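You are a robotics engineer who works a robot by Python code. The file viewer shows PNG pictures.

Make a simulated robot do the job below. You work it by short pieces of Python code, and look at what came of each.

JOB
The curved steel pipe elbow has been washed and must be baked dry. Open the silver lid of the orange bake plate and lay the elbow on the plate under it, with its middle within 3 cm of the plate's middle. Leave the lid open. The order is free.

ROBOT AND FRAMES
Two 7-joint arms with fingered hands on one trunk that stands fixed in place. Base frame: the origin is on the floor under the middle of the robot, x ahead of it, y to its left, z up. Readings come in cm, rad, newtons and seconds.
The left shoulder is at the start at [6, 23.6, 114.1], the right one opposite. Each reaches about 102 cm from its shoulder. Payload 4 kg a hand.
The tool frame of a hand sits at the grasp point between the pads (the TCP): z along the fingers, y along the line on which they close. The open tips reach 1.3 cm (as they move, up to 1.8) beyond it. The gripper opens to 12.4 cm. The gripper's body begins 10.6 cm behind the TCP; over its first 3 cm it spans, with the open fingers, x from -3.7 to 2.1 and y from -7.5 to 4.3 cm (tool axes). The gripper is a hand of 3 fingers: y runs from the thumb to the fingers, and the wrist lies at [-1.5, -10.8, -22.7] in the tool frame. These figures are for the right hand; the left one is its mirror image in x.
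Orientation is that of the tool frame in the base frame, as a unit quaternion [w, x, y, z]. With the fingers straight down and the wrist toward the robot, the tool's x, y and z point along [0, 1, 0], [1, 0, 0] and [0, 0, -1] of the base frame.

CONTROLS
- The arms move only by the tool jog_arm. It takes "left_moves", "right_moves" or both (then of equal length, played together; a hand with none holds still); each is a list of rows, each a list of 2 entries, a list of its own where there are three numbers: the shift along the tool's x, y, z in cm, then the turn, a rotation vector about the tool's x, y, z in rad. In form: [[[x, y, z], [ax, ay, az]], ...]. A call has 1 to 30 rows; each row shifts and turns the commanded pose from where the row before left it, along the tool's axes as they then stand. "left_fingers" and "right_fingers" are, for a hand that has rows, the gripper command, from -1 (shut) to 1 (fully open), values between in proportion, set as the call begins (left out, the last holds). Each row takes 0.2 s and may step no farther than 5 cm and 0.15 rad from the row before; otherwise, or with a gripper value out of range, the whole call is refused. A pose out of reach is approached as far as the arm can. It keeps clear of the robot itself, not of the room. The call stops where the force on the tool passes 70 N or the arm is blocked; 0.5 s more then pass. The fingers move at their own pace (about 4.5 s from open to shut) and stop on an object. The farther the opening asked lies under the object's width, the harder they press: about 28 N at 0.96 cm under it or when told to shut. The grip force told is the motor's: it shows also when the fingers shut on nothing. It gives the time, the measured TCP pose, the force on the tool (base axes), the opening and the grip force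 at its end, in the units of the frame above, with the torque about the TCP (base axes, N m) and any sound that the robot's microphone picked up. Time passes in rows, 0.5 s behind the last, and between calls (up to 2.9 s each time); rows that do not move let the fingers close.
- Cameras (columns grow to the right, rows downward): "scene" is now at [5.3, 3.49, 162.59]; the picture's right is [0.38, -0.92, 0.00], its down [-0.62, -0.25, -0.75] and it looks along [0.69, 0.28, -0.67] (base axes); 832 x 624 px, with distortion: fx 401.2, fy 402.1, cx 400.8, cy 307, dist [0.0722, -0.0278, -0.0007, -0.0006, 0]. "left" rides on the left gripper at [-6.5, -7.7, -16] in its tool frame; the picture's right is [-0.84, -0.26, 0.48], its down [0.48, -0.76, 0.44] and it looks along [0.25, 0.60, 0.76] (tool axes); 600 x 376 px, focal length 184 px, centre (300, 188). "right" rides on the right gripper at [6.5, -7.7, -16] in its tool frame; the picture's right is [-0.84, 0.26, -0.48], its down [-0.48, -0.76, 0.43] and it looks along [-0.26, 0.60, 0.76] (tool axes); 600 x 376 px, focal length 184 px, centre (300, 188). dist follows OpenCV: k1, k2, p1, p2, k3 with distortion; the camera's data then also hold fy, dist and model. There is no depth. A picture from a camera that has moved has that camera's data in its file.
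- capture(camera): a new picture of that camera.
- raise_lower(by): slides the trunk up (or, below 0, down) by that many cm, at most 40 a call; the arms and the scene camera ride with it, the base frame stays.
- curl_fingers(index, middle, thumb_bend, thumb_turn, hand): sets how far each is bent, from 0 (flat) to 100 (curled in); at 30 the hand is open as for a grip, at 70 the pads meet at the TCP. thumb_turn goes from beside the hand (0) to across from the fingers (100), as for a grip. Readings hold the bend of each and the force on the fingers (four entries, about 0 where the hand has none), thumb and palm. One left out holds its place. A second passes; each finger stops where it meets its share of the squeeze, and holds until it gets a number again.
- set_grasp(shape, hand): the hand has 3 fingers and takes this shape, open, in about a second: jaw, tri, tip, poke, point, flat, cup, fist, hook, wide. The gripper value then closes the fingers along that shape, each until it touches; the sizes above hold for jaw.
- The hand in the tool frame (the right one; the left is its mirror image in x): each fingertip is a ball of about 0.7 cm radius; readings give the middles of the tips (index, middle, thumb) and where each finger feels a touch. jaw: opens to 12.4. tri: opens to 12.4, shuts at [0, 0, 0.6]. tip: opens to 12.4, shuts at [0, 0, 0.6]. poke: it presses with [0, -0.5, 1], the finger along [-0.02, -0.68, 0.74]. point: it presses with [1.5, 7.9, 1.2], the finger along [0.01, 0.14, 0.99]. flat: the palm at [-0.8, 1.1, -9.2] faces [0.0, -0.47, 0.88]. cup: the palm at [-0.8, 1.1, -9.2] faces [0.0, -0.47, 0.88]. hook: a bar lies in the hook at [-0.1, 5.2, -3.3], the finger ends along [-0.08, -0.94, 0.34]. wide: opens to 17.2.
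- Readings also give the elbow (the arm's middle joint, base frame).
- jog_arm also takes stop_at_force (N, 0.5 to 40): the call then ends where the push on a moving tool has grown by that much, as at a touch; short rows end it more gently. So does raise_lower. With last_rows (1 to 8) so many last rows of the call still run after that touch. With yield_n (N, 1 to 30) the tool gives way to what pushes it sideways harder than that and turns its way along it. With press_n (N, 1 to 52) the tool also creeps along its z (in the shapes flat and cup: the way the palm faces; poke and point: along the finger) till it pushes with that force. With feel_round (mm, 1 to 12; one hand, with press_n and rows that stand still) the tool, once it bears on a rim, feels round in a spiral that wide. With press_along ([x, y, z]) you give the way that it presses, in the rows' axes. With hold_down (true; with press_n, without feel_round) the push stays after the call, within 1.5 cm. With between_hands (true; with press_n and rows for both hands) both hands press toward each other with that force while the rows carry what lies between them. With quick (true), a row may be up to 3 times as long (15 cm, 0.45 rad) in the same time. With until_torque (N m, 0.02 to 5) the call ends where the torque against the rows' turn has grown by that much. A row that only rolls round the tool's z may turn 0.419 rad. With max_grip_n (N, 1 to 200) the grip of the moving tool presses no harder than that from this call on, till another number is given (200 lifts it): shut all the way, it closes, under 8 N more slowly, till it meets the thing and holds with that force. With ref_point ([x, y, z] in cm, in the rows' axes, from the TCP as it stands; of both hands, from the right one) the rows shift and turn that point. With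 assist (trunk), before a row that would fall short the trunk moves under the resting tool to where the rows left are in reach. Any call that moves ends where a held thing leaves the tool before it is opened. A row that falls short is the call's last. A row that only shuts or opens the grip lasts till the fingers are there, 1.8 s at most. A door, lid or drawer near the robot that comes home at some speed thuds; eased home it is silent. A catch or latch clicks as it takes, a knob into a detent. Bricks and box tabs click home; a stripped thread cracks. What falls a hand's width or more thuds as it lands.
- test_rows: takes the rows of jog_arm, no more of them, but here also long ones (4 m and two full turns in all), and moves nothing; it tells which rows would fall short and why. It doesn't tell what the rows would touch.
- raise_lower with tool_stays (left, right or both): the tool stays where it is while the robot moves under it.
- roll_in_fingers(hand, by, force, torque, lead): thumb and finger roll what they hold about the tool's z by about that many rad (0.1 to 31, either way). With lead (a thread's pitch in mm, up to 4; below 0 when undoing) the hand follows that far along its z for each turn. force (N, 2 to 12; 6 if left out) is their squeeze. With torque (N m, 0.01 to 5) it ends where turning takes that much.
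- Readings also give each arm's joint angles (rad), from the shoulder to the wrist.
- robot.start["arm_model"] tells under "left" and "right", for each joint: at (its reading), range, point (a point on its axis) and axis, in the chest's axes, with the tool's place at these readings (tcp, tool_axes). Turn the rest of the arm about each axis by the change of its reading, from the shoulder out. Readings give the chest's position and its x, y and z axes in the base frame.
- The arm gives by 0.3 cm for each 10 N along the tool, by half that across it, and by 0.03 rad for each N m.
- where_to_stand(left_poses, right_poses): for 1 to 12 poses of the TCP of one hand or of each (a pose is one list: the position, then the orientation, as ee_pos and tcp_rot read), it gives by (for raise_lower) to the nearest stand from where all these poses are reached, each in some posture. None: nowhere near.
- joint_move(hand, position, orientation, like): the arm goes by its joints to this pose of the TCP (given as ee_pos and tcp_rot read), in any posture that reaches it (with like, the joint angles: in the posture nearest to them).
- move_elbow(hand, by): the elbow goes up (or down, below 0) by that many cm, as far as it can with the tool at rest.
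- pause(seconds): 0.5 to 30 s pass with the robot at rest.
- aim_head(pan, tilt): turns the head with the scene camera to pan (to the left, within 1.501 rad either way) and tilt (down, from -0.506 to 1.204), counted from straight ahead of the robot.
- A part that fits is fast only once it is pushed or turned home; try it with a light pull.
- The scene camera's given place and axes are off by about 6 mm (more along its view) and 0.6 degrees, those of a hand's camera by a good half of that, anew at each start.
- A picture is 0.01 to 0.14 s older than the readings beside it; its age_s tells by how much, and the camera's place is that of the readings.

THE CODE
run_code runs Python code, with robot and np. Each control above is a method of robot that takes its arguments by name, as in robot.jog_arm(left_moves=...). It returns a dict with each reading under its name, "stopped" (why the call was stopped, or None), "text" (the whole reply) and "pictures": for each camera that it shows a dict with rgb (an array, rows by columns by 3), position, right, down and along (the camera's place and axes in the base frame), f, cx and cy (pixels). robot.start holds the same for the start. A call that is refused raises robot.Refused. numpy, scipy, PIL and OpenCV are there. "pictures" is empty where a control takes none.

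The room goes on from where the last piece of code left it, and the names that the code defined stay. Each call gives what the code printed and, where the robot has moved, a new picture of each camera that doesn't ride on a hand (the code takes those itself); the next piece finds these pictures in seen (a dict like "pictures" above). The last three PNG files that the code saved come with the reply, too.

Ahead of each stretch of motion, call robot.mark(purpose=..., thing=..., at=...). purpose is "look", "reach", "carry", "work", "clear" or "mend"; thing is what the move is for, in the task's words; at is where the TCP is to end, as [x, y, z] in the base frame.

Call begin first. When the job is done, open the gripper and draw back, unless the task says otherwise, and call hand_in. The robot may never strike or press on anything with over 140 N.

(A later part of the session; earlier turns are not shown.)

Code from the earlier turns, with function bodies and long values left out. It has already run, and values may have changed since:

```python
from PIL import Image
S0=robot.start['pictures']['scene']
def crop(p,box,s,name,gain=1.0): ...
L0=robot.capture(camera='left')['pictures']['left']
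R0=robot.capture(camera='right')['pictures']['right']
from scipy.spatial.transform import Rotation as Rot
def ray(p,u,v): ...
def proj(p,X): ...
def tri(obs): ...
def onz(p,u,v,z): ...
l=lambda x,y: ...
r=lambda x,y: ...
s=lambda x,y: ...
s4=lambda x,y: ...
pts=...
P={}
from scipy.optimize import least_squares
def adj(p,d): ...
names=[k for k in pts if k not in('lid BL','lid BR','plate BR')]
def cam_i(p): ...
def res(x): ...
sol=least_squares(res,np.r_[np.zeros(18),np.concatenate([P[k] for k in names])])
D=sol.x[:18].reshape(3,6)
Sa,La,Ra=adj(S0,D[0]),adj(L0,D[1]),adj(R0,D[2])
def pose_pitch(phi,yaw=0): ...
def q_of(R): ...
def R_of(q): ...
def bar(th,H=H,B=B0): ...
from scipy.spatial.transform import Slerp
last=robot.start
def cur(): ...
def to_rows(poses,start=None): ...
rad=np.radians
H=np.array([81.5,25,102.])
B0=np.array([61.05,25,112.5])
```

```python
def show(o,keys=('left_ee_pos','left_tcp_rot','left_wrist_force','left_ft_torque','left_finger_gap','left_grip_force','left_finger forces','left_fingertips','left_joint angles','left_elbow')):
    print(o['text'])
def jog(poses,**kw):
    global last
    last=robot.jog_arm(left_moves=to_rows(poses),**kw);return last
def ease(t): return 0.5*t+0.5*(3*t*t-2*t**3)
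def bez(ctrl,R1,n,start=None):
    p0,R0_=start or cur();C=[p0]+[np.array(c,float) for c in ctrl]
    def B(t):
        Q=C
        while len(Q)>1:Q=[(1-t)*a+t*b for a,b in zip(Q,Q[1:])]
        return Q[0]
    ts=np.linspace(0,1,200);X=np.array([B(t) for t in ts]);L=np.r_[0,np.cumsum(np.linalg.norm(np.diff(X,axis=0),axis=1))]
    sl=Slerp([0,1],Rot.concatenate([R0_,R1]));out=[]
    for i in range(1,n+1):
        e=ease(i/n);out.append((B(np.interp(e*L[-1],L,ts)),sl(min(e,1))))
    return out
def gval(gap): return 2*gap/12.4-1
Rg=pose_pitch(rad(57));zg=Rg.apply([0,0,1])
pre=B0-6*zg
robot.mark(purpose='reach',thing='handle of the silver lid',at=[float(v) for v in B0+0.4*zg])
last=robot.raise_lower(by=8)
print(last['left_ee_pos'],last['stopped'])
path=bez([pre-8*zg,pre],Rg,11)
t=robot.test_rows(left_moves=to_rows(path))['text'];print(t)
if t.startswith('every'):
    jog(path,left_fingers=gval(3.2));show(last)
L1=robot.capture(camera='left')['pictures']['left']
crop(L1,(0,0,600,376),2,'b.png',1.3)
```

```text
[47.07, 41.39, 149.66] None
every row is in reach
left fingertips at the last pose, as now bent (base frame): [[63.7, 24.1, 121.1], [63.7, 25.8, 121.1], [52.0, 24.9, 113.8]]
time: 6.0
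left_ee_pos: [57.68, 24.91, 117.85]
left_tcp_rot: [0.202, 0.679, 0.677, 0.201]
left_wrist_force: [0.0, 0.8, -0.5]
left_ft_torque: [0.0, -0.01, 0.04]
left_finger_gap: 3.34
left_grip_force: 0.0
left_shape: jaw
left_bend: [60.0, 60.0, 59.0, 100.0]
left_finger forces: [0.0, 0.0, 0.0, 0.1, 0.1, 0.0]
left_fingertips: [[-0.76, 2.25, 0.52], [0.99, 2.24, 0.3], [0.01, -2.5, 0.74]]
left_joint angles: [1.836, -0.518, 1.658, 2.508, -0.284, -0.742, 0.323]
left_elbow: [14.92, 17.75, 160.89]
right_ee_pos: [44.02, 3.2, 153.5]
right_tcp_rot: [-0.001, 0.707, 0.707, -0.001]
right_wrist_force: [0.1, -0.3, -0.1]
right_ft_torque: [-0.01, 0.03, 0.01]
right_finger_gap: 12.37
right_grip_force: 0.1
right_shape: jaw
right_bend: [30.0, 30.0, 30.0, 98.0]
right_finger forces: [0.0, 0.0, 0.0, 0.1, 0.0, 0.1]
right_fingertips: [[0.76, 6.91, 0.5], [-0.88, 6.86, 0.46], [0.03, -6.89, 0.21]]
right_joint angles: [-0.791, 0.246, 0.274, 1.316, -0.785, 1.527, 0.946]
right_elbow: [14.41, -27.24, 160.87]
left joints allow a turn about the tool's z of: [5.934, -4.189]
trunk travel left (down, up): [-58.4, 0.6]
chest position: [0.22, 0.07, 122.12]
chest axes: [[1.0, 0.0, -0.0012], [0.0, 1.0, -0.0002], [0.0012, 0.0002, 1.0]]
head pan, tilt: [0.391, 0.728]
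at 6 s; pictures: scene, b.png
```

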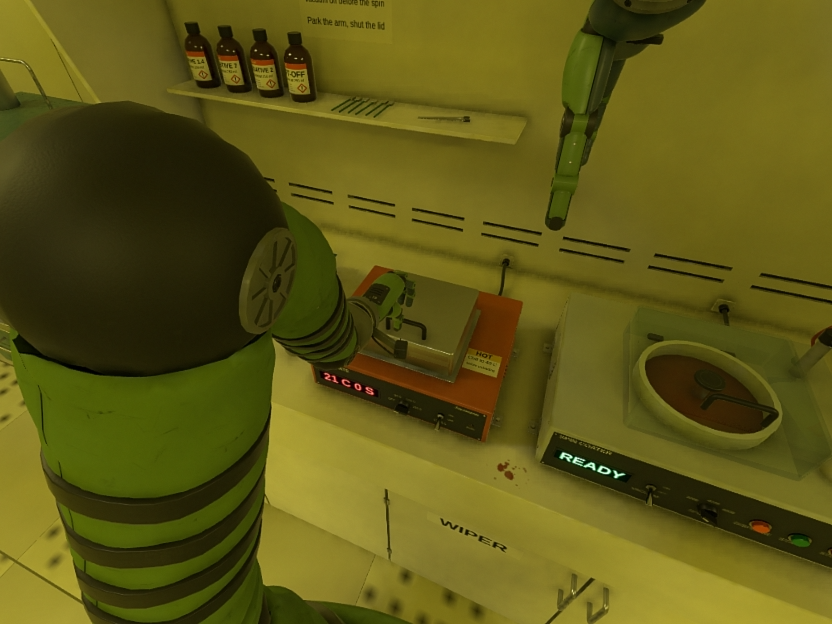

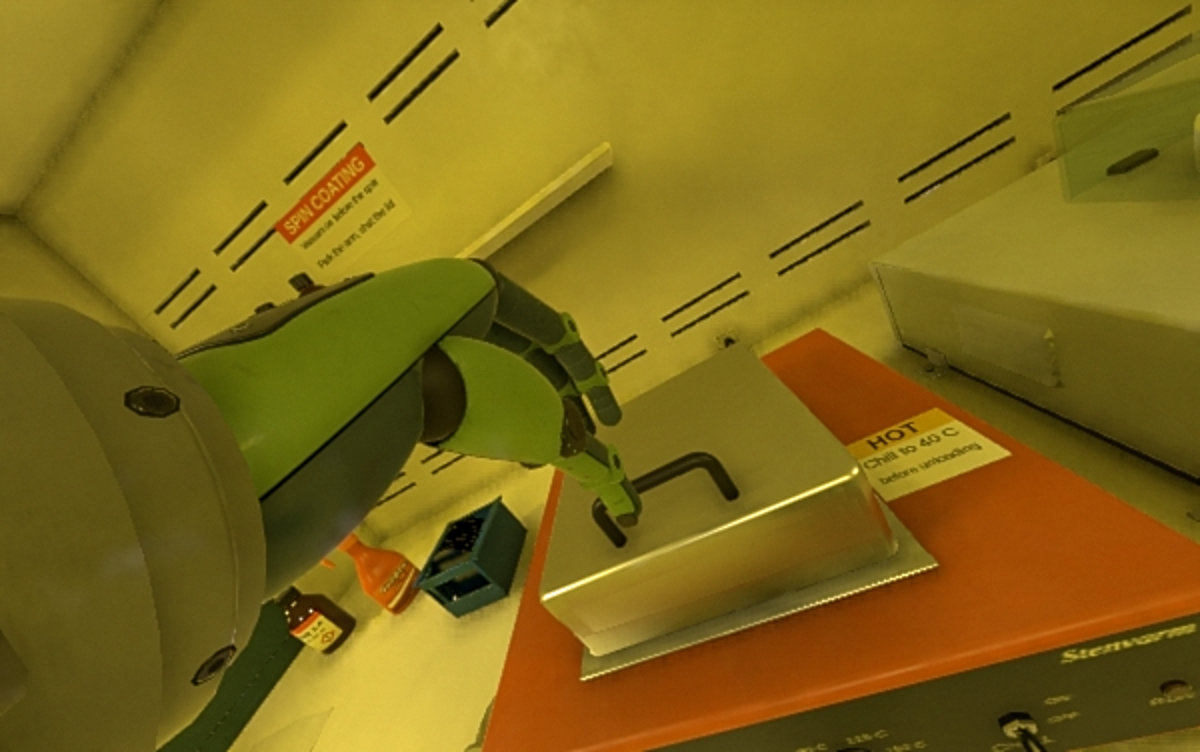

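```python
from PIL import ImageDraw
def overlay(p,X,box,s,name,gain=1.3,col='cyan'):
    crop(p,box,s,name,gain);im=Image.open(name);d=ImageDraw.Draw(im)
    for u,v in proj(p,X):
        x,y=(u-box[0])*s,(v-box[1])*s;d.ellipse([x-3,y-3,x+3,y+3],outline=col)
    im.save(name)
PX=dict(zip(names,sol.x[18:].reshape(-1,3)))
def tips(o=None):
    o=o or last;return np.array(o['left_ee_pos'])+R_of(o['left_tcp_rot']).apply(o['left_fingertips'])
overlay(adj(L1,D[1]),list(PX.values())+list(tips()),(255,150,515,350),5,'b.png')
S1=seen['scene']
overlay(adj(S1,D[0]),list(PX.values())+list(tips()),(340,255,530,400),6,'a.png')
print(cur()[0]-pre, tips())
```

```text
[-0.1  -0.09  0.32] [[ 59.85  24.14 118.64]
 [ 59.72  25.89 118.82]
 [ 55.99  24.92 115.86]]
at 6 s; pictures: b.png, a.png
```

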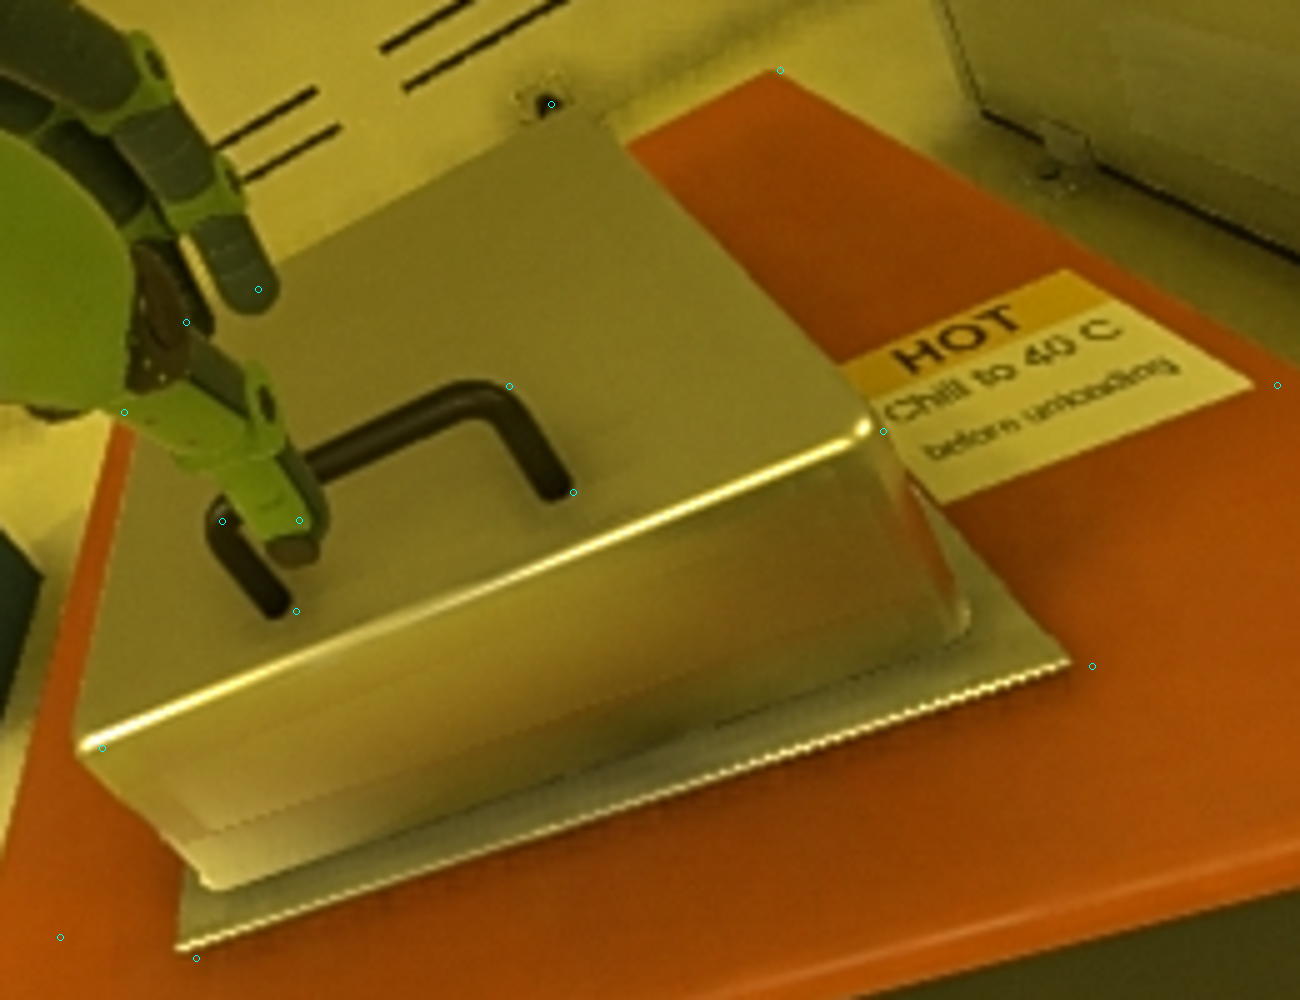

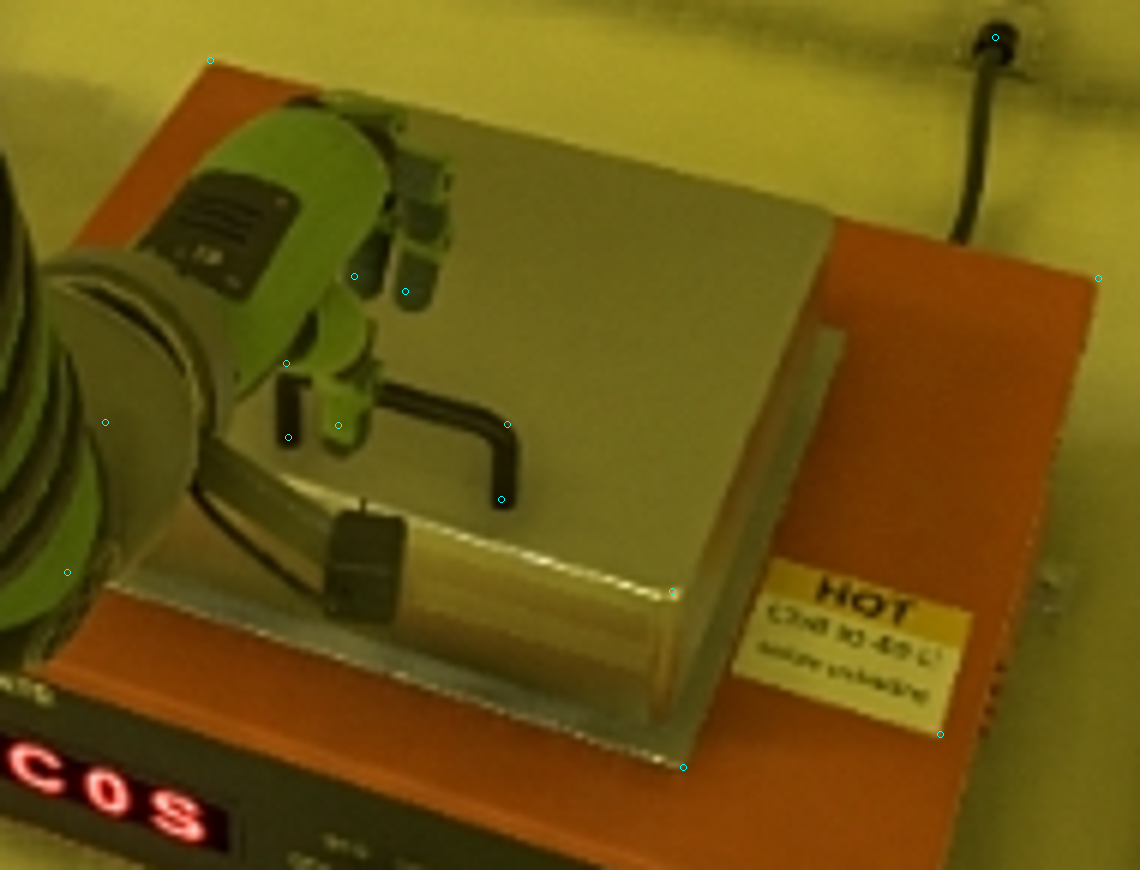

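```python
l1=lambda x,y:(L1,255+x/5,150+y/5)
s1=lambda x,y:(S1,340+x/6,255+y/6)
add={'body BR':[l1(773,67),s1(1099,280)],'body BL':[s1(210,60)],'socket':[l1(547,104),s1(996,42)],'label FR':[l1(1255,385),s1(941,736)],
'plate FL':[l1(175,949)],'plate FR':[l1(1072,661),s1(684,768)],'lid FL':[l1(88,745)],'lid FR':[l1(863,430),s1(671,594)],
'h L foot':[l1(277,608),s1(288,440)],'h R foot':[l1(556,490),s1(503,501)],'h L top':[l1(209,519)],'h R top':[l1(487,383),s1(508,428)]}
for k in add: pts[k]=pts[k]+add[k]
T1=tips();T0=tips(robot.start)
TR=np.array(robot.start['right_ee_pos'])+R_of(robot.start['right_tcp_rot']).apply(robot.start['right_fingertips'])
known=[(T1[0],l1(249,285)),(T1[2],l1(298,522)),(T1[0],s1(415,293)),(T1[1],s1(364,281)),(T1[2],s1(346,430)),
 (T0[0],(S0,110+890/5,684/5)),(T0[1],(S0,110+840/5,676/5)),(T0[2],(S0,110+524/5,866/5)),(T0[0],(L0,588/2,352/2)),(TR[0],(R0,610/2,355/2)),(TR[1],(R0,631/2,369/2))]
def res(x):
    D=x[:18].reshape(3,6);X=dict(zip(names,x[18:].reshape(-1,3)));o=[]
    for i,sg in enumerate([1,.55,.55]):
        o+=list(D[i,:3]/(0.5*sg))+list(D[i,3:]/(0.008*sg))
    for k in names:
        for p,u,v in pts[k]:
            o+=list((proj(adj(p,D[cam_i(p)]),X[k])[0]-[u,v])/0.5)
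    for Xk,(p,u,v) in known:o+=list((proj(adj(p,D[cam_i(p)]),Xk)[0]-[u,v])/0.9)
    for g in (['body FL','body FR','body BL','body BR'],['plate FL','plate FR'],['lid FL','lid FR'],['h L foot','h R foot'],['h L top','h R top'],['body FRbot','body FLbot']):
        z=np.array([X[k][2] for k in g]);o+=list((z-z.mean())/0.1)
    return np.array(o)
sol=least_squares(res,sol.x,loss='soft_l1')
D=sol.x[:18].reshape(3,6);print(D[:,:3],np.degrees(D[:,3:]),sol.cost)
PX=dict(zip(names,sol.x[18:].reshape(-1,3)))
for k in PX:print(k,PX[k])
for Xk,(p,u,v) in known:print(proj(adj(p,D[cam_i(p)]),Xk)[0]-[u,v],end=' ')
```

```text
[[-0.16 -0.05  0.88]
 [ 0.28  0.27 -0.11]
 [ 0.13  0.1  -0.04]] [[-0.33  0.12  0.31]
 [-0.07 -0.28  0.01]
 [ 0.22 -0.36 -0.04]] 26.42775427950684
body FL [ 54.02  46.01 101.54]
body FR [ 53.9    4.19 101.56]
body BL [ 89.78  46.05 101.56]
body BR [ 89.56   4.16 101.57]
body FRbot [54.15  4.31 90.72]
body FLbot [53.95 45.83 90.75]
plate FL [ 57.74  37.11 102.23]
plate FR [ 57.69  13.13 102.21]
lid FL [ 59.31  35.69 109.  ]
lid FR [ 59.18  14.58 109.03]
h L foot [ 60.67  29.17 109.46]
h R foot [ 60.67  21.1  109.44]
h L top [ 60.66  29.09 113.06]
h R top [ 60.67  21.06 113.11]
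socket [116.16  12.52  94.1 ]
elbow near [60.12 56.86 91.6 ]
elbow far [66.22 51.7  92.54]
switch [50.94 14.19 94.65]
label FR [ 62.71   5.26 101.84]
[0.4  0.15] [-1.64 -1.66] [-0.02  0.41] [-0.2  -0.14] [ 0.19 -0.06] [0.26 0.68] [-0.52  0.12] [-0.21 -0.37] [2.58 1.06] [-0.2   0.49] [0.27 0.13]
at 6 s; pictures: none, as the robot has not moved
```

```python
B0=np.array([60.67,25.1,112.85]);H=np.array([81.0,25.1,102.6])
G=B0+0.4*zg
robot.mark(purpose='reach',thing='handle of the silver lid',at=[float(v) for v in G])
jog(bez([G],Rg,6),stop_at_force=6)
print(last['stopped'],cur()[0]-G,last['left_wrist_force'])
if last['stopped'] is None:
    Z=[[0,0,0],[0,0,0]]
    last=robot.jog_arm(left_moves=[Z],left_fingers=-1,max_grip_n=22)
show(last)
L2=robot.capture(camera='left')['pictures']['left']
overlay(adj(L2,D[1]),[B0]+list(tips()),(230,150,430,300),6,'b.png',1.6)
```

```text
None [-0.12  0.09 -0.09] [0.0, 0.0, -0.3]
time: 12.0
left_ee_pos: [60.84, 25.1, 112.43]
left_tcp_rot: [0.201, 0.675, 0.68, 0.203]
left_wrist_force: [-1.4, 1.7, -0.5]
left_mean force: [-0.71, 0.23, 0.0]
left_ft_torque: [-0.05, -0.02, 0.19]
left_finger_gap: 0.14
left_grip_force: 22.2
left_shape: jaw
left_bend: [71.0, 72.0, 66.0, 100.0]
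left_finger forces: [19.9, 3.3, 0.0, 0.0, 26.2, 0.1]
left_fingertips: [[-1.08, 0.17, 0.49], [0.92, 0.09, 0.24], [-0.02, -1.07, 0.78]]
left_touch: [[-1.31, 0.82, -0.67], [0.79, 0.46, -0.44], [-0.16, -0.15, -1.05]]
left_joint angles: [2.135, -0.681, 1.906, 2.449, -0.255, -0.902, 0.398]
left_elbow: [22.83, 15.32, 157.08]
right_ee_pos: [44.03, 3.22, 153.5]
right_tcp_rot: [-0.001, 0.707, 0.707, -0.001]
right_wrist_force: [-0.4, 0.1, -0.5]
right_mean force: [-0.03, 0.08, 0.13]
right_ft_torque: [0.0, -0.01, -0.04]
right_finger_gap: 12.37
right_grip_force: 0.1
right_shape: jaw
right_bend: [30.0, 30.0, 30.0, 98.0]
right_finger forces: [0.0, 0.0, 0.0, 0.0, 0.0, 0.1]
right_fingertips: [[0.76, 6.91, 0.5], [-0.88, 6.86, 0.46], [0.03, -6.89, 0.21]]
right_joint angles: [-0.791, 0.244, 0.274, 1.316, -0.785, 1.527, 0.948]
right_elbow: [14.41, -27.24, 160.87]
left joints allow a turn about the tool's z of: [1.396, -4.189]
trunk travel left (down, up): [-58.4, 0.6]
chest position: [0.24, 0.08, 122.12]
chest axes: [[1.0, 0.0001, -0.0014], [-0.0001, 1.0, -0.0003], [0.0014, 0.0003, 1.0]]
head pan, tilt: [0.391, 0.728]
at 12 s; pictures: scene, b.png
```

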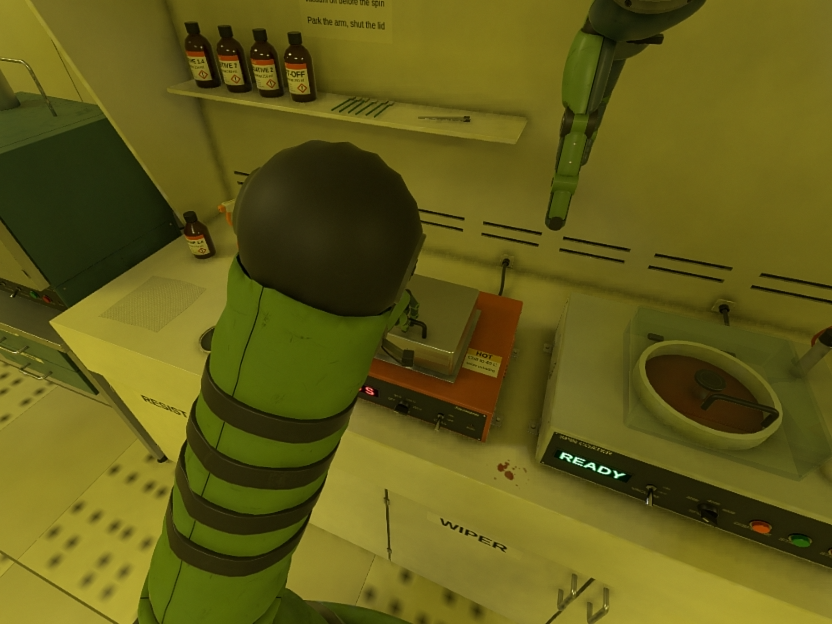

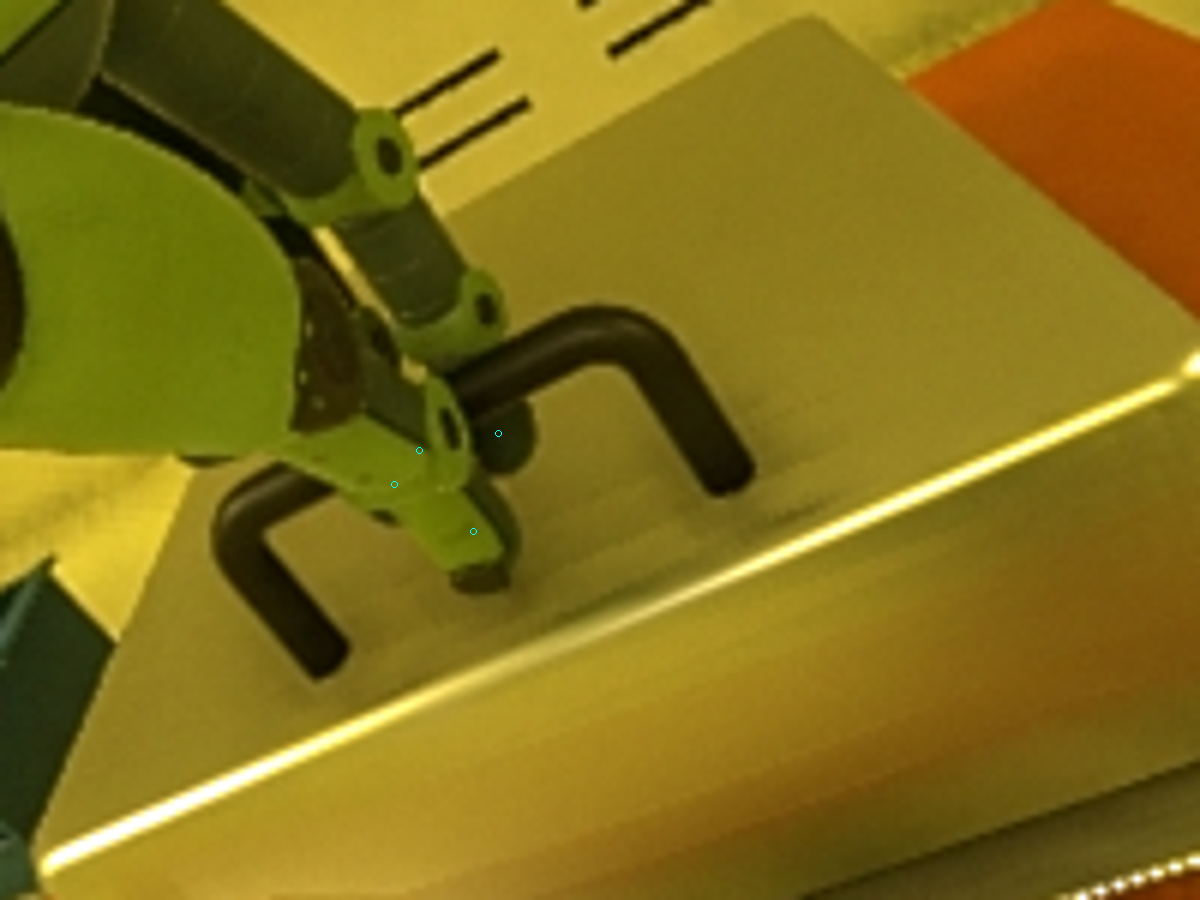

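```python
bt=np.array([0,0.3,-0.85])
p,R=cur();B0=p+R.apply(bt);print(B0)
def arc_pose(th,ph,H_=None):
    R=pose_pitch(rad(ph));return bar(rad(th),H if H_ is None else H_,B0)-R.apply(bt),R
phi=lambda th:np.interp(th,[0,80,90,100],[57,84,84,79])
print(robot.test_rows(left_moves=to_rows([arc_pose(t,phi(t)) for t in range(5,101,5)]))['text'])
robot.mark(purpose='work',thing='silver lid',at=[float(v) for v in arc_pose(90,84)[0]])
jog([arc_pose(t,phi(t)) for t in np.linspace(0,35,11)[1:]],stop_at_force=18)
show(last)
L3=robot.capture(camera='left')['pictures']['left']
R3=robot.capture(camera='right')['pictures']['right']
crop(L3,(0,0,600,376),2,'b.png',1.5)
crop(R3,(65,90,285,250),5,'c.png',1.3)
```

```text
[ 60.63  25.1  113.31]
left hand would fall short: row 12, 13, 14, 15, 16, 17, 18, 19, 20 (row 12: joint 1 at its end (1 is at the shoulder); short by 1.2 cm and 0.017 rad; another posture of the arm reaches the last pose; with assist the robot looks for a place from which the rows are in reach)
left fingertips at the last pose, as now bent (base frame): [[95.3, 23.7, 119.3], [95.2, 25.7, 119.5], [94.1, 24.8, 118.7]]
time: 18.3
left_ee_pos: [70.69, 25.18, 121.89]
left_tcp_rot: [0.126, 0.694, 0.697, 0.129]
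left_wrist_force: [0.2, 0.0, -4.8]
left_ft_torque: [0.09, 0.07, 0.24]
left_finger_gap: 0.0
left_grip_force: 21.6
left_shape: jaw
left_bend: [70.0, 71.0, 67.0, 100.0]
left_finger forces: [21.5, 3.8, 0.0, 0.1, 23.0, 0.0]
left_fingertips: [[-1.18, 0.43, 0.63], [0.84, 0.09, 0.33], [-0.01, -0.89, 0.78]]
left_touch: [[-1.44, 1.03, -0.57], [0.9, 0.54, -0.35], [-0.16, 0.01, -1.09]]
left_joint angles: [2.244, -0.461, 2.11, 1.957, -0.661, -0.134, 0.649]
left_elbow: [20.78, 23.24, 159.43]
right_ee_pos: [44.04, 3.23, 153.5]
right_tcp_rot: [-0.002, 0.707, 0.707, -0.001]
right_wrist_force: [0.3, 0.1, 0.4]
right_ft_torque: [0.02, 0.01, -0.01]
right_finger_gap: 12.37
right_grip_force: 0.1
right_shape: jaw
right_bend: [30.0, 30.0, 30.0, 98.0]
right_finger forces: [0.1, 0.1, 0.0, 0.1, 0.0, 0.0]
right_fingertips: [[0.76, 6.91, 0.5], [-0.88, 6.86, 0.46], [0.03, -6.89, 0.21]]
right_joint angles: [-0.791, 0.243, 0.274, 1.318, -0.785, 1.527, 0.948]
right_elbow: [14.41, -27.24, 160.87]
left joints allow a turn about the tool's z of: [0.0, -0.873]
trunk travel left (down, up): [-58.4, 0.6]
chest position: [0.24, 0.05, 122.05]
chest axes: [[1.0, -0.0001, -0.0018], [0.0001, 1.0, -0.0006], [0.0018, 0.0006, 1.0]]
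head pan, tilt: [0.391, 0.728]
at 18 s; pictures: scene, b.png, c.png
```

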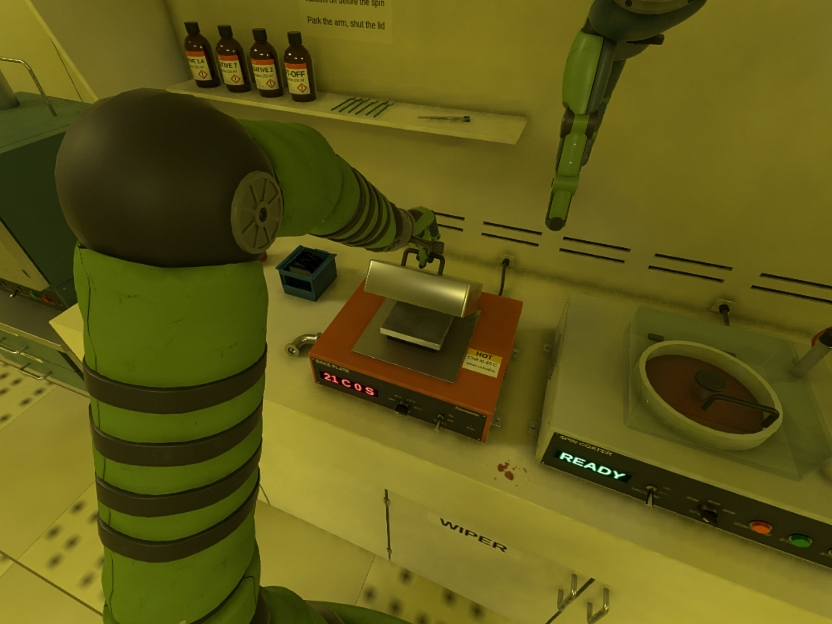

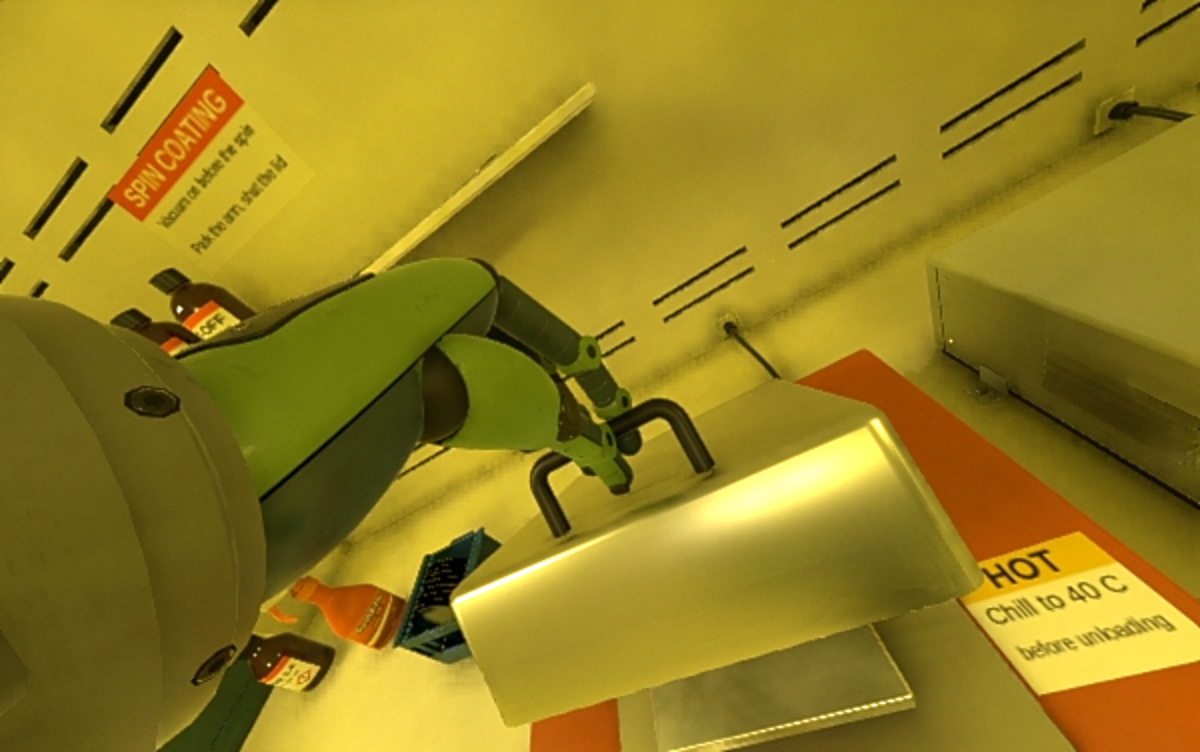

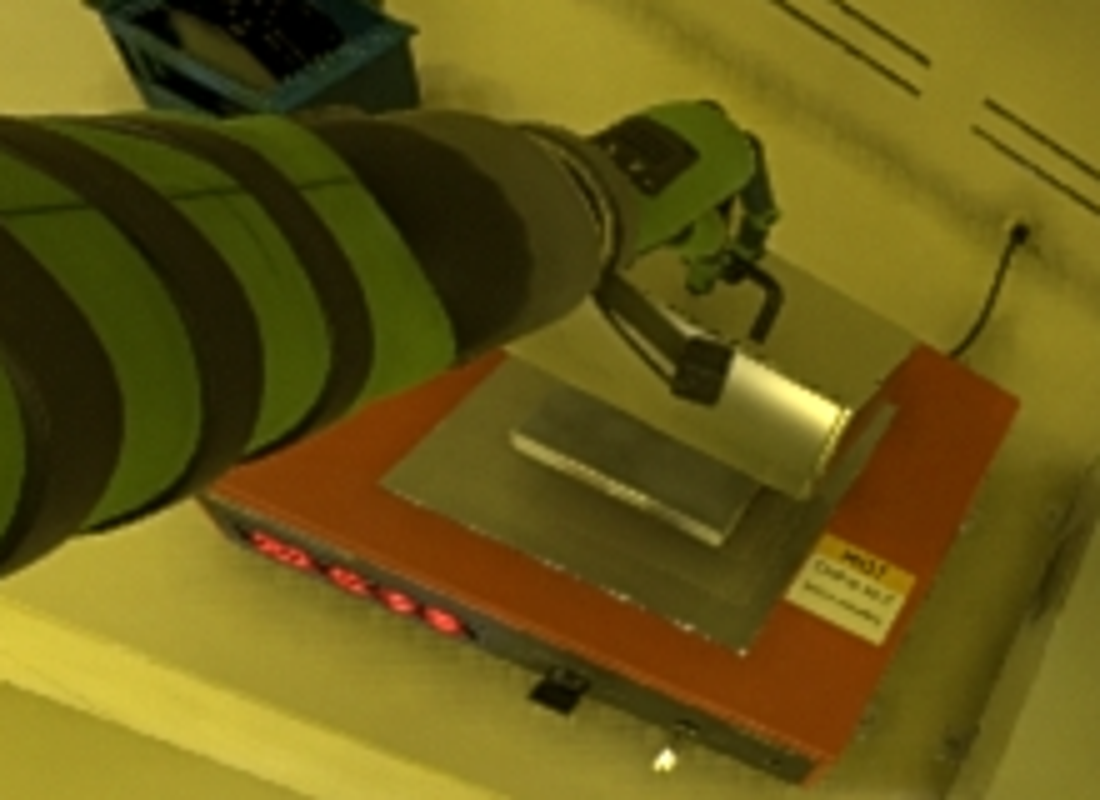

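```python
last=robot.pause(seconds=1.0)
print({k:v for k,v in last.items() if k.startswith('left') and ('force' in k or 'torque' in k or 'pos' in k)})
def hinge_torque(o):
    F=np.array(o.get('left_mean force',o['left_wrist_force']));r_=(np.array(o['left_ee_pos'])-H)/100
    return np.cross(r_,F)[1]+o['left_ft_torque'][1], F@r_/np.linalg.norm(r_)
print(hinge_torque(last))
AM=robot.start['arm_model']['left']
def fk(q,chest=None,allp=False):
    chest=np.array(last['chest position']) if chest is None else chest
    Rm=np.eye(3);t=np.zeros(3);P_=[]
    for i in range(7):
        a=np.array(AM['axis'][i]);p=np.array(AM['point'][i])
        P_.append(Rm@p+t+chest)
        Ri=Rot.from_rotvec(a/np.linalg.norm(a)*(q[i]-AM['at'][i])).as_matrix()
        t=t+Rm@(p-Ri@p);Rm=Rm@Ri
    out=(Rm@np.array(AM['tcp'])+t+chest,Rot.from_matrix(Rm@np.array(AM['tool_axes']).T))
    return out+(np.array(P_),) if allp else out
qn=np.array(last['left_joint angles']);print(fk(qn)[0],q_of(fk(qn)[1]))
lo,hi=np.array(AM['range']).T
def ik(p,R,q0,chest=None,w=0.02):
    f=lambda q:np.r_[fk(q,chest)[0]-p,30*(fk(q,chest)[1]*R.inv()).as_rotvec(),w*(q-q0)]
    s_=least_squares(f,np.clip(q0,lo+.011,hi-.011),bounds=(lo+.01,hi-.01));return s_.x,np.linalg.norm(s_.fun[:6])
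for th,ph in ((55,69),(60,60),(60,69),(65,60),(70,60),(70,55),(75,60),(80,65)):
    print(th,ph,[(dz,round(ik(*arc_pose(th,ph),qn,np.array(last['chest position'])+[0,0,dz])[1],1)) for dz in (0,-8,-16)], robot.test_rows(left_moves=to_rows([arc_pose(t,f_) for t,f_ in zip(np.linspace(35,th,8)[1:],np.linspace(69,ph,8)[1:])]))['text'][:130])
for th,ph in ((0,57),(35,69),(65,75),(90,84),(100,79),(105,77),(110,75)):
    q,e=ik(*arc_pose(th,ph),np.array([0,0.5,0,1.6,0,0,0.]));print(th,ph,q,round(e,2),fk(q,allp=True)[2][3])
```

```text
{'left_ee_pos': [70.72, 25.06, 121.96], 'left_wrist_force': [0.8, -0.1, -4.3], 'left_mean force': [0.52, 0.27, -3.98], 'left_ft_torque': [0.05, 0.05, 0.15], 'left_grip_force': 22.5, 'left_finger forces': [22.4, 4.5, 0.1, 0.1, 23.5, 0.0]}
(np.float64(-0.2584720000000001), np.float64(-3.7595312765563658))
[ 70.58  24.93 122.08] [np.float64(0.1282698316148842), np.float64(0.6959075954814029), np.float64(0.6945459269327198), np.float64(0.12986694818140004)]
55 69 [(0, np.float64(0.0)), (-8, np.float64(0.0)), (-16, np.float64(0.0))] every row is in reach
left fingertips at the last pose, as now bent (base frame): [[78.5, 24.1, 124.2], [78.2, 25.9, 124.4], [77.5
60 60 [(0, np.float64(0.0)), (-8, np.float64(0.0)), (-16, np.float64(0.0))] every row is in reach
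left fingertips at the last pose, as now bent (base frame): [[80.7, 24.1, 124.5], [80.4, 25.9, 124.7], [79.8
60 69 [(0, np.float64(0.1)), (-8, np.float64(0.0)), (-16, np.float64(0.0))] every row is in reach
left fingertips at the last pose, as now bent (base frame): [[80.5, 24.1, 124.4], [80.2, 25.9, 124.6], [79.5
65 60 [(0, np.float64(0.4)), (-8, np.float64(0.0)), (-16, np.float64(0.0))] every row is in reach
left fingertips at the last pose, as now bent (base frame): [[82.7, 24.1, 124.5], [82.4, 25.9, 124.7], [81.8
70 60 [(0, np.float64(1.8)), (-8, np.float64(0.8)), (-16, np.float64(0.8))] left hand would fall short: row 7 (row 7: joint 1 at its end (1 is at the shoulder); short by 1.5 cm and 0.017 rad; another postur
70 55 [(0, np.float64(1.4)), (-8, np.float64(0.2)), (-16, np.float64(0.0))] left hand would fall short: row 7 (row 7: joint 1 at its end (1 is at the shoulder); short by 0.8 cm and 0.017 rad; another postur
75 60 [(0, np.float64(3.3)), (-8, np.float64(2.4)), (-16, np.float64(2.3))] left hand would fall short: row 6, 7 (row 6: joint 1 at its end (1 is at the shoulder); short by 1.3 cm and 0.017 rad; another pos
80 65 [(0, np.float64(5.4)), (-8, np.float64(4.7)), (-16, np.float64(4.8))] left hand would fall short: row 5, 6, 7 (row 5: joint 1 at its end (1 is at the shoulder); short by 1.3 cm and 0.0 rad; another po
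0 57 [-0.06  0.29 -0.12  2.45  0.07 -0.84 -0.36] 0.0 [ 21.37  35.75 156.97]
35 69 [-0.74  0.37 -0.81  1.96  0.13 -0.1  -0.21] 0.0 [ 20.59  27.09 159.2 ]
65 75 [-0.36  0.58 -0.43  1.42 -0.25  0.28  0.14] 0.0 [ 29.85  27.58 154.03]
90 84 [-0.13  0.98 -0.2   0.64 -0.2   0.78  0.03] 0.0 [ 41.15  26.58 141.14]
100 79 [-0.1   1.07 -0.2   0.55 -0.18  0.69  0.01] 0.0 [ 42.78  26.24 137.84]
105 77 [-0.08  1.13 -0.19  0.48 -0.18  0.67  0.  ] 0.0 [ 43.68  26.01 135.6 ]
110 75 [-0.06  1.19 -0.19  0.4  -0.17  0.64 -0.01] 0.0 [ 44.49  25.77 133.14]
at 19 s; pictures: scene
```

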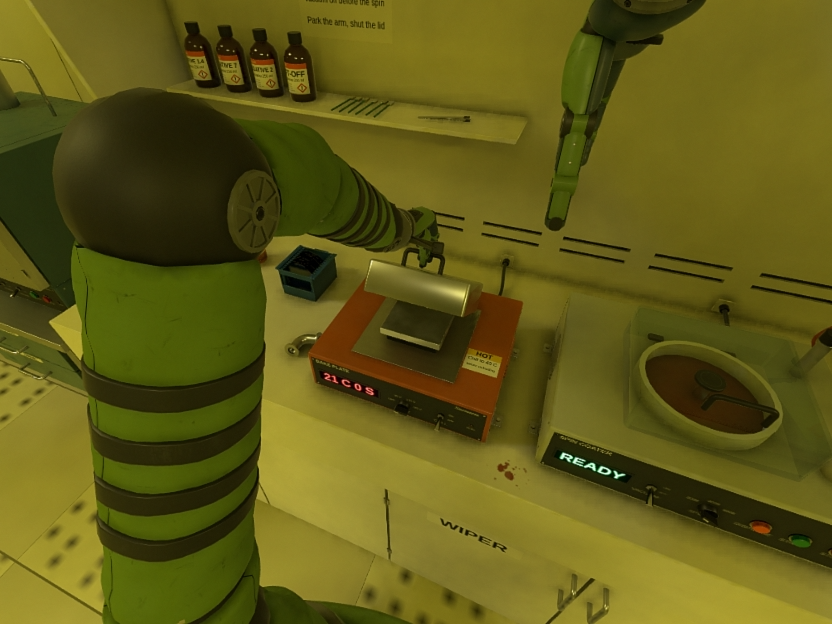

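```python
H=np.array([81.0,25.1,102.45])
ps=[arc_pose(t,f_) for t,f_ in zip(np.linspace(35,65,10)[1:],np.linspace(69,59,10)[1:])]
print(robot.test_rows(left_moves=to_rows(ps))['text'])
robot.mark(purpose='work',thing='silver lid',at=[float(v) for v in ps[-1][0]])
jog(ps+[ps[-1]]*4,stop_at_force=18)
def sh(o=None):
    o=o or last
    print('\n'.join(x for x in o['text'].split('\n') if not x.startswith(('right','chest axes','head','trunk'))))
sh();print(hinge_torque(last),cur()[0]-ps[-1][0])
L4=robot.capture(camera='left')['pictures']['left']
R4=robot.capture(camera='right')['pictures']['right']
crop(L4,(0,0,600,376),2,'b.png',1.5)
crop(R4,(65,70,285,250),5,'c.png',1.3)
```

```text
every row is in reach
left fingertips at the last pose, as now bent (base frame): [[82.9, 24.1, 124.4], [82.6, 25.9, 124.6], [82.0, 25.0, 123.6]]
time: 23.1
left_ee_pos: [76.62, 24.93, 123.97]
left_tcp_rot: [0.155, 0.693, 0.687, 0.154]
left_wrist_force: [1.7, -0.6, -18.1]
left_ft_torque: [-0.04, 0.07, -0.05]
left_finger_gap: 0.0
left_grip_force: 22.2
left_shape: jaw
left_bend: [70.0, 71.0, 68.0, 100.0]
left_finger forces: [21.2, 10.7, 0.1, 0.0, 23.5, 0.0]
left_fingertips: [[-0.31, 0.53, 0.6], [0.98, 0.09, 0.42], [0.19, -0.79, 0.75]]
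left_touch: [[-0.35, 1.0, -0.43], [0.91, 0.68, -0.38], [-0.01, 0.11, -0.8]]
left_joint angles: [2.25, -0.644, 1.993, 1.806, -1.037, -0.279, 1.159]
left_elbow: [24.78, 17.94, 156.9]
left joints allow a turn about the tool's z of: [0.349, -1.222]
chest position: [0.37, 0.01, 122.01]
stopped in row 6 (left hand): the force on the tool changed by as much as was asked; the commanded pose now lies on the row's line, as far along as the tool got
(np.float64(-0.35693999999999937), np.float64(-18.07022871664328)) [-5.79 -0.17 -0.65]
at 23 s; pictures: scene, b.png, c.png
```

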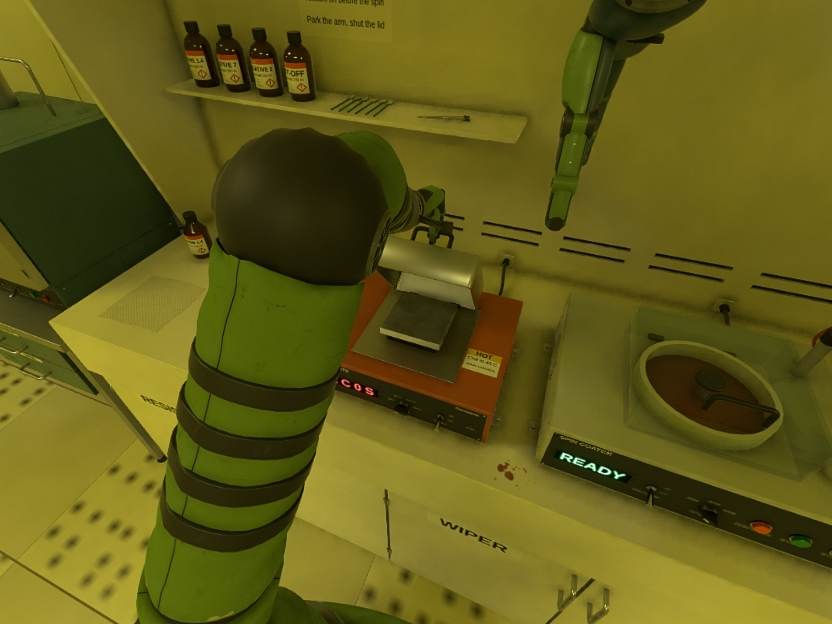

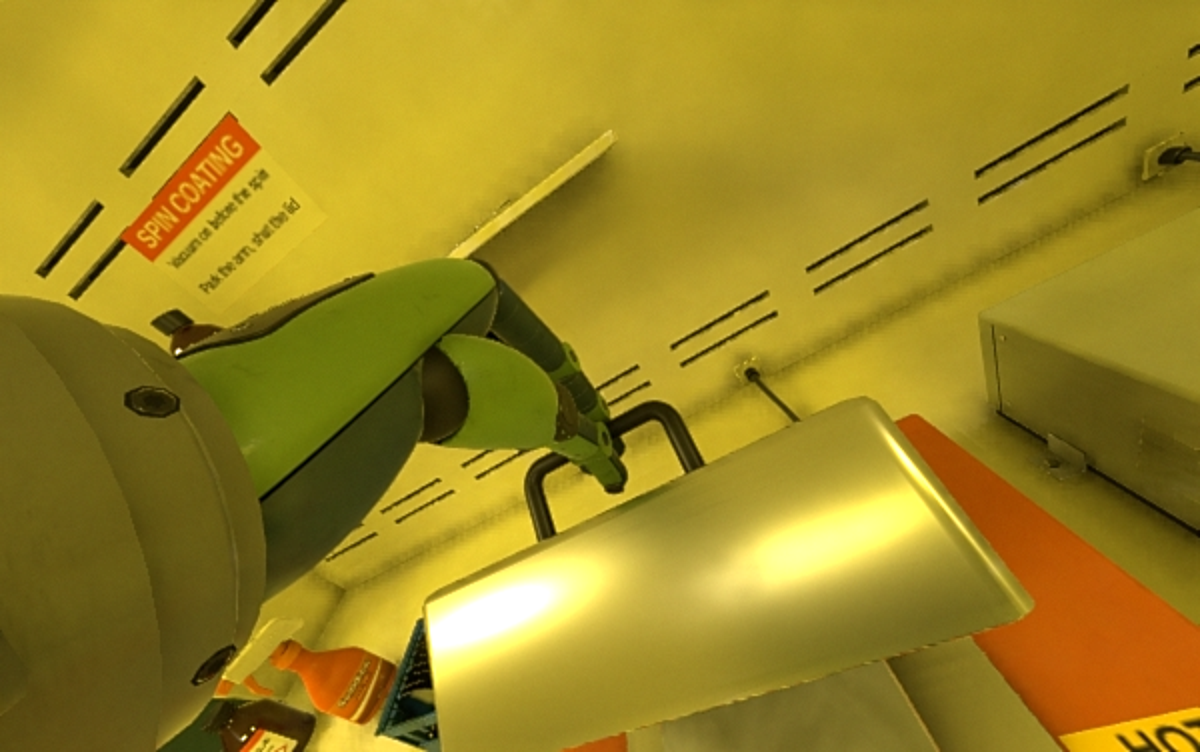

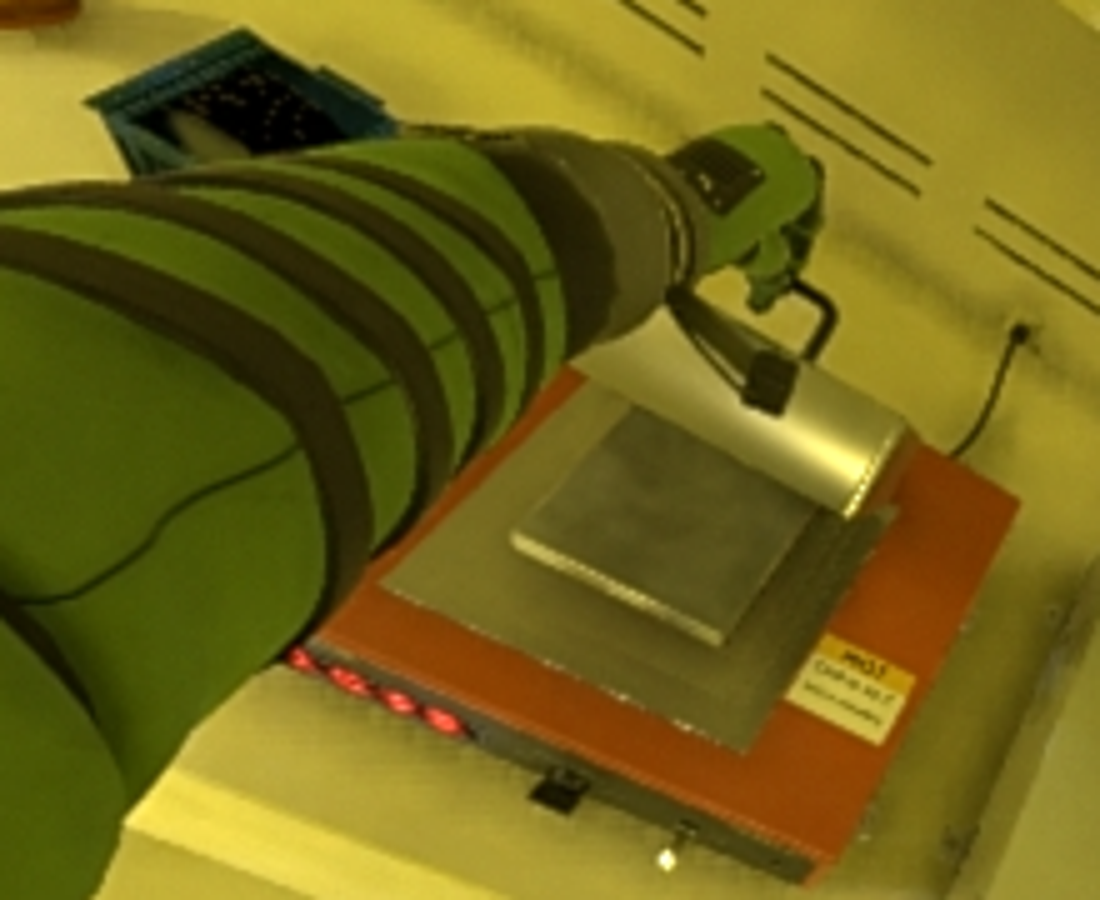

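```python
def cmd_on(path):
    p=cur()[0];best=None
    for (a,Ra_),(b,Rb_) in zip(path,path[1:]):
        d=b-a
        if d@d<1e-9: continue
        t=np.clip((p-a)@d/(d@d),0,1);x=a+t*d
        if best is None or np.linalg.norm(x-p)<best[0]: best=(np.linalg.norm(x-p),x,Slerp([0,1],Rot.concatenate([Ra_,Rb_]))(t))
    return best[1],best[2]
cmd=cmd_on(ps);print(cmd[0])
H=np.array([80.5,25.05,102.5]);bt=np.array([0,0.48,-0.78]);B0[1]=25.05
print(arc_pose(51.5,64.8)[0])
ps=[arc_pose(t,f_) for t,f_ in zip(np.linspace(51.5,66,6)[1:],np.linspace(64,59,6)[1:])]
print(robot.test_rows(left_moves=to_rows(ps,cmd))['text'])
last=robot.jog_arm(left_moves=to_rows(ps+[ps[-1]]*5,cmd),stop_at_force=25)
sh();print(hinge_torque(last),cur()[0]-ps[-1][0])
L5=robot.capture(camera='left')['pictures']['left']
R5=robot.capture(camera='right')['pictures']['right']
crop(L5,(0,0,600,376),2,'b.png',1.5)
crop(R5,(65,70,285,250),6,'c.png',1.3)
```

```text
[ 76.58  25.1  124.18]
[ 76.48  25.05 123.87]
every row is in reach
left fingertips at the last pose, as now bent (base frame): [[82.8, 24.5, 123.5], [82.5, 25.8, 123.6], [81.8, 25.0, 122.7]]
time: 26.8
left_ee_pos: [82.16, 25.07, 123.89]
left_tcp_rot: [0.182, 0.684, 0.682, 0.184]
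left_wrist_force: [-0.6, 4.0, -5.2]
left_mean force: [-1.39, 2.37, -5.58]
left_ft_torque: [-0.04, 0.03, 0.12]
left_finger_gap: 0.08
left_grip_force: 22.2
left_shape: jaw
left_bend: [70.0, 71.0, 73.0, 100.0]
left_finger forces: [20.7, 4.4, 0.1, 0.0, 23.1, 0.0]
left_fingertips: [[-0.67, 0.42, 0.53], [0.98, 0.09, 0.42], [0.01, -0.63, 0.81]]
left_touch: [[-0.81, 1.0, -0.6], [0.88, 0.52, -0.2], [-0.14, 0.25, -0.95]]
left_joint angles: [2.255, -1.026, 1.698, 1.667, -0.981, -0.579, 1.484]
left_elbow: [30.51, 7.86, 149.32]
left joints allow a turn about the tool's z of: [0.0, -1.396]
chest position: [0.24, 0.12, 122.09]
(np.float64(-0.17469300000000018), np.float64(-5.668609703401169)) [-0.12  0.02 -0.25]
at 27 s; pictures: scene, b.png, c.png
```

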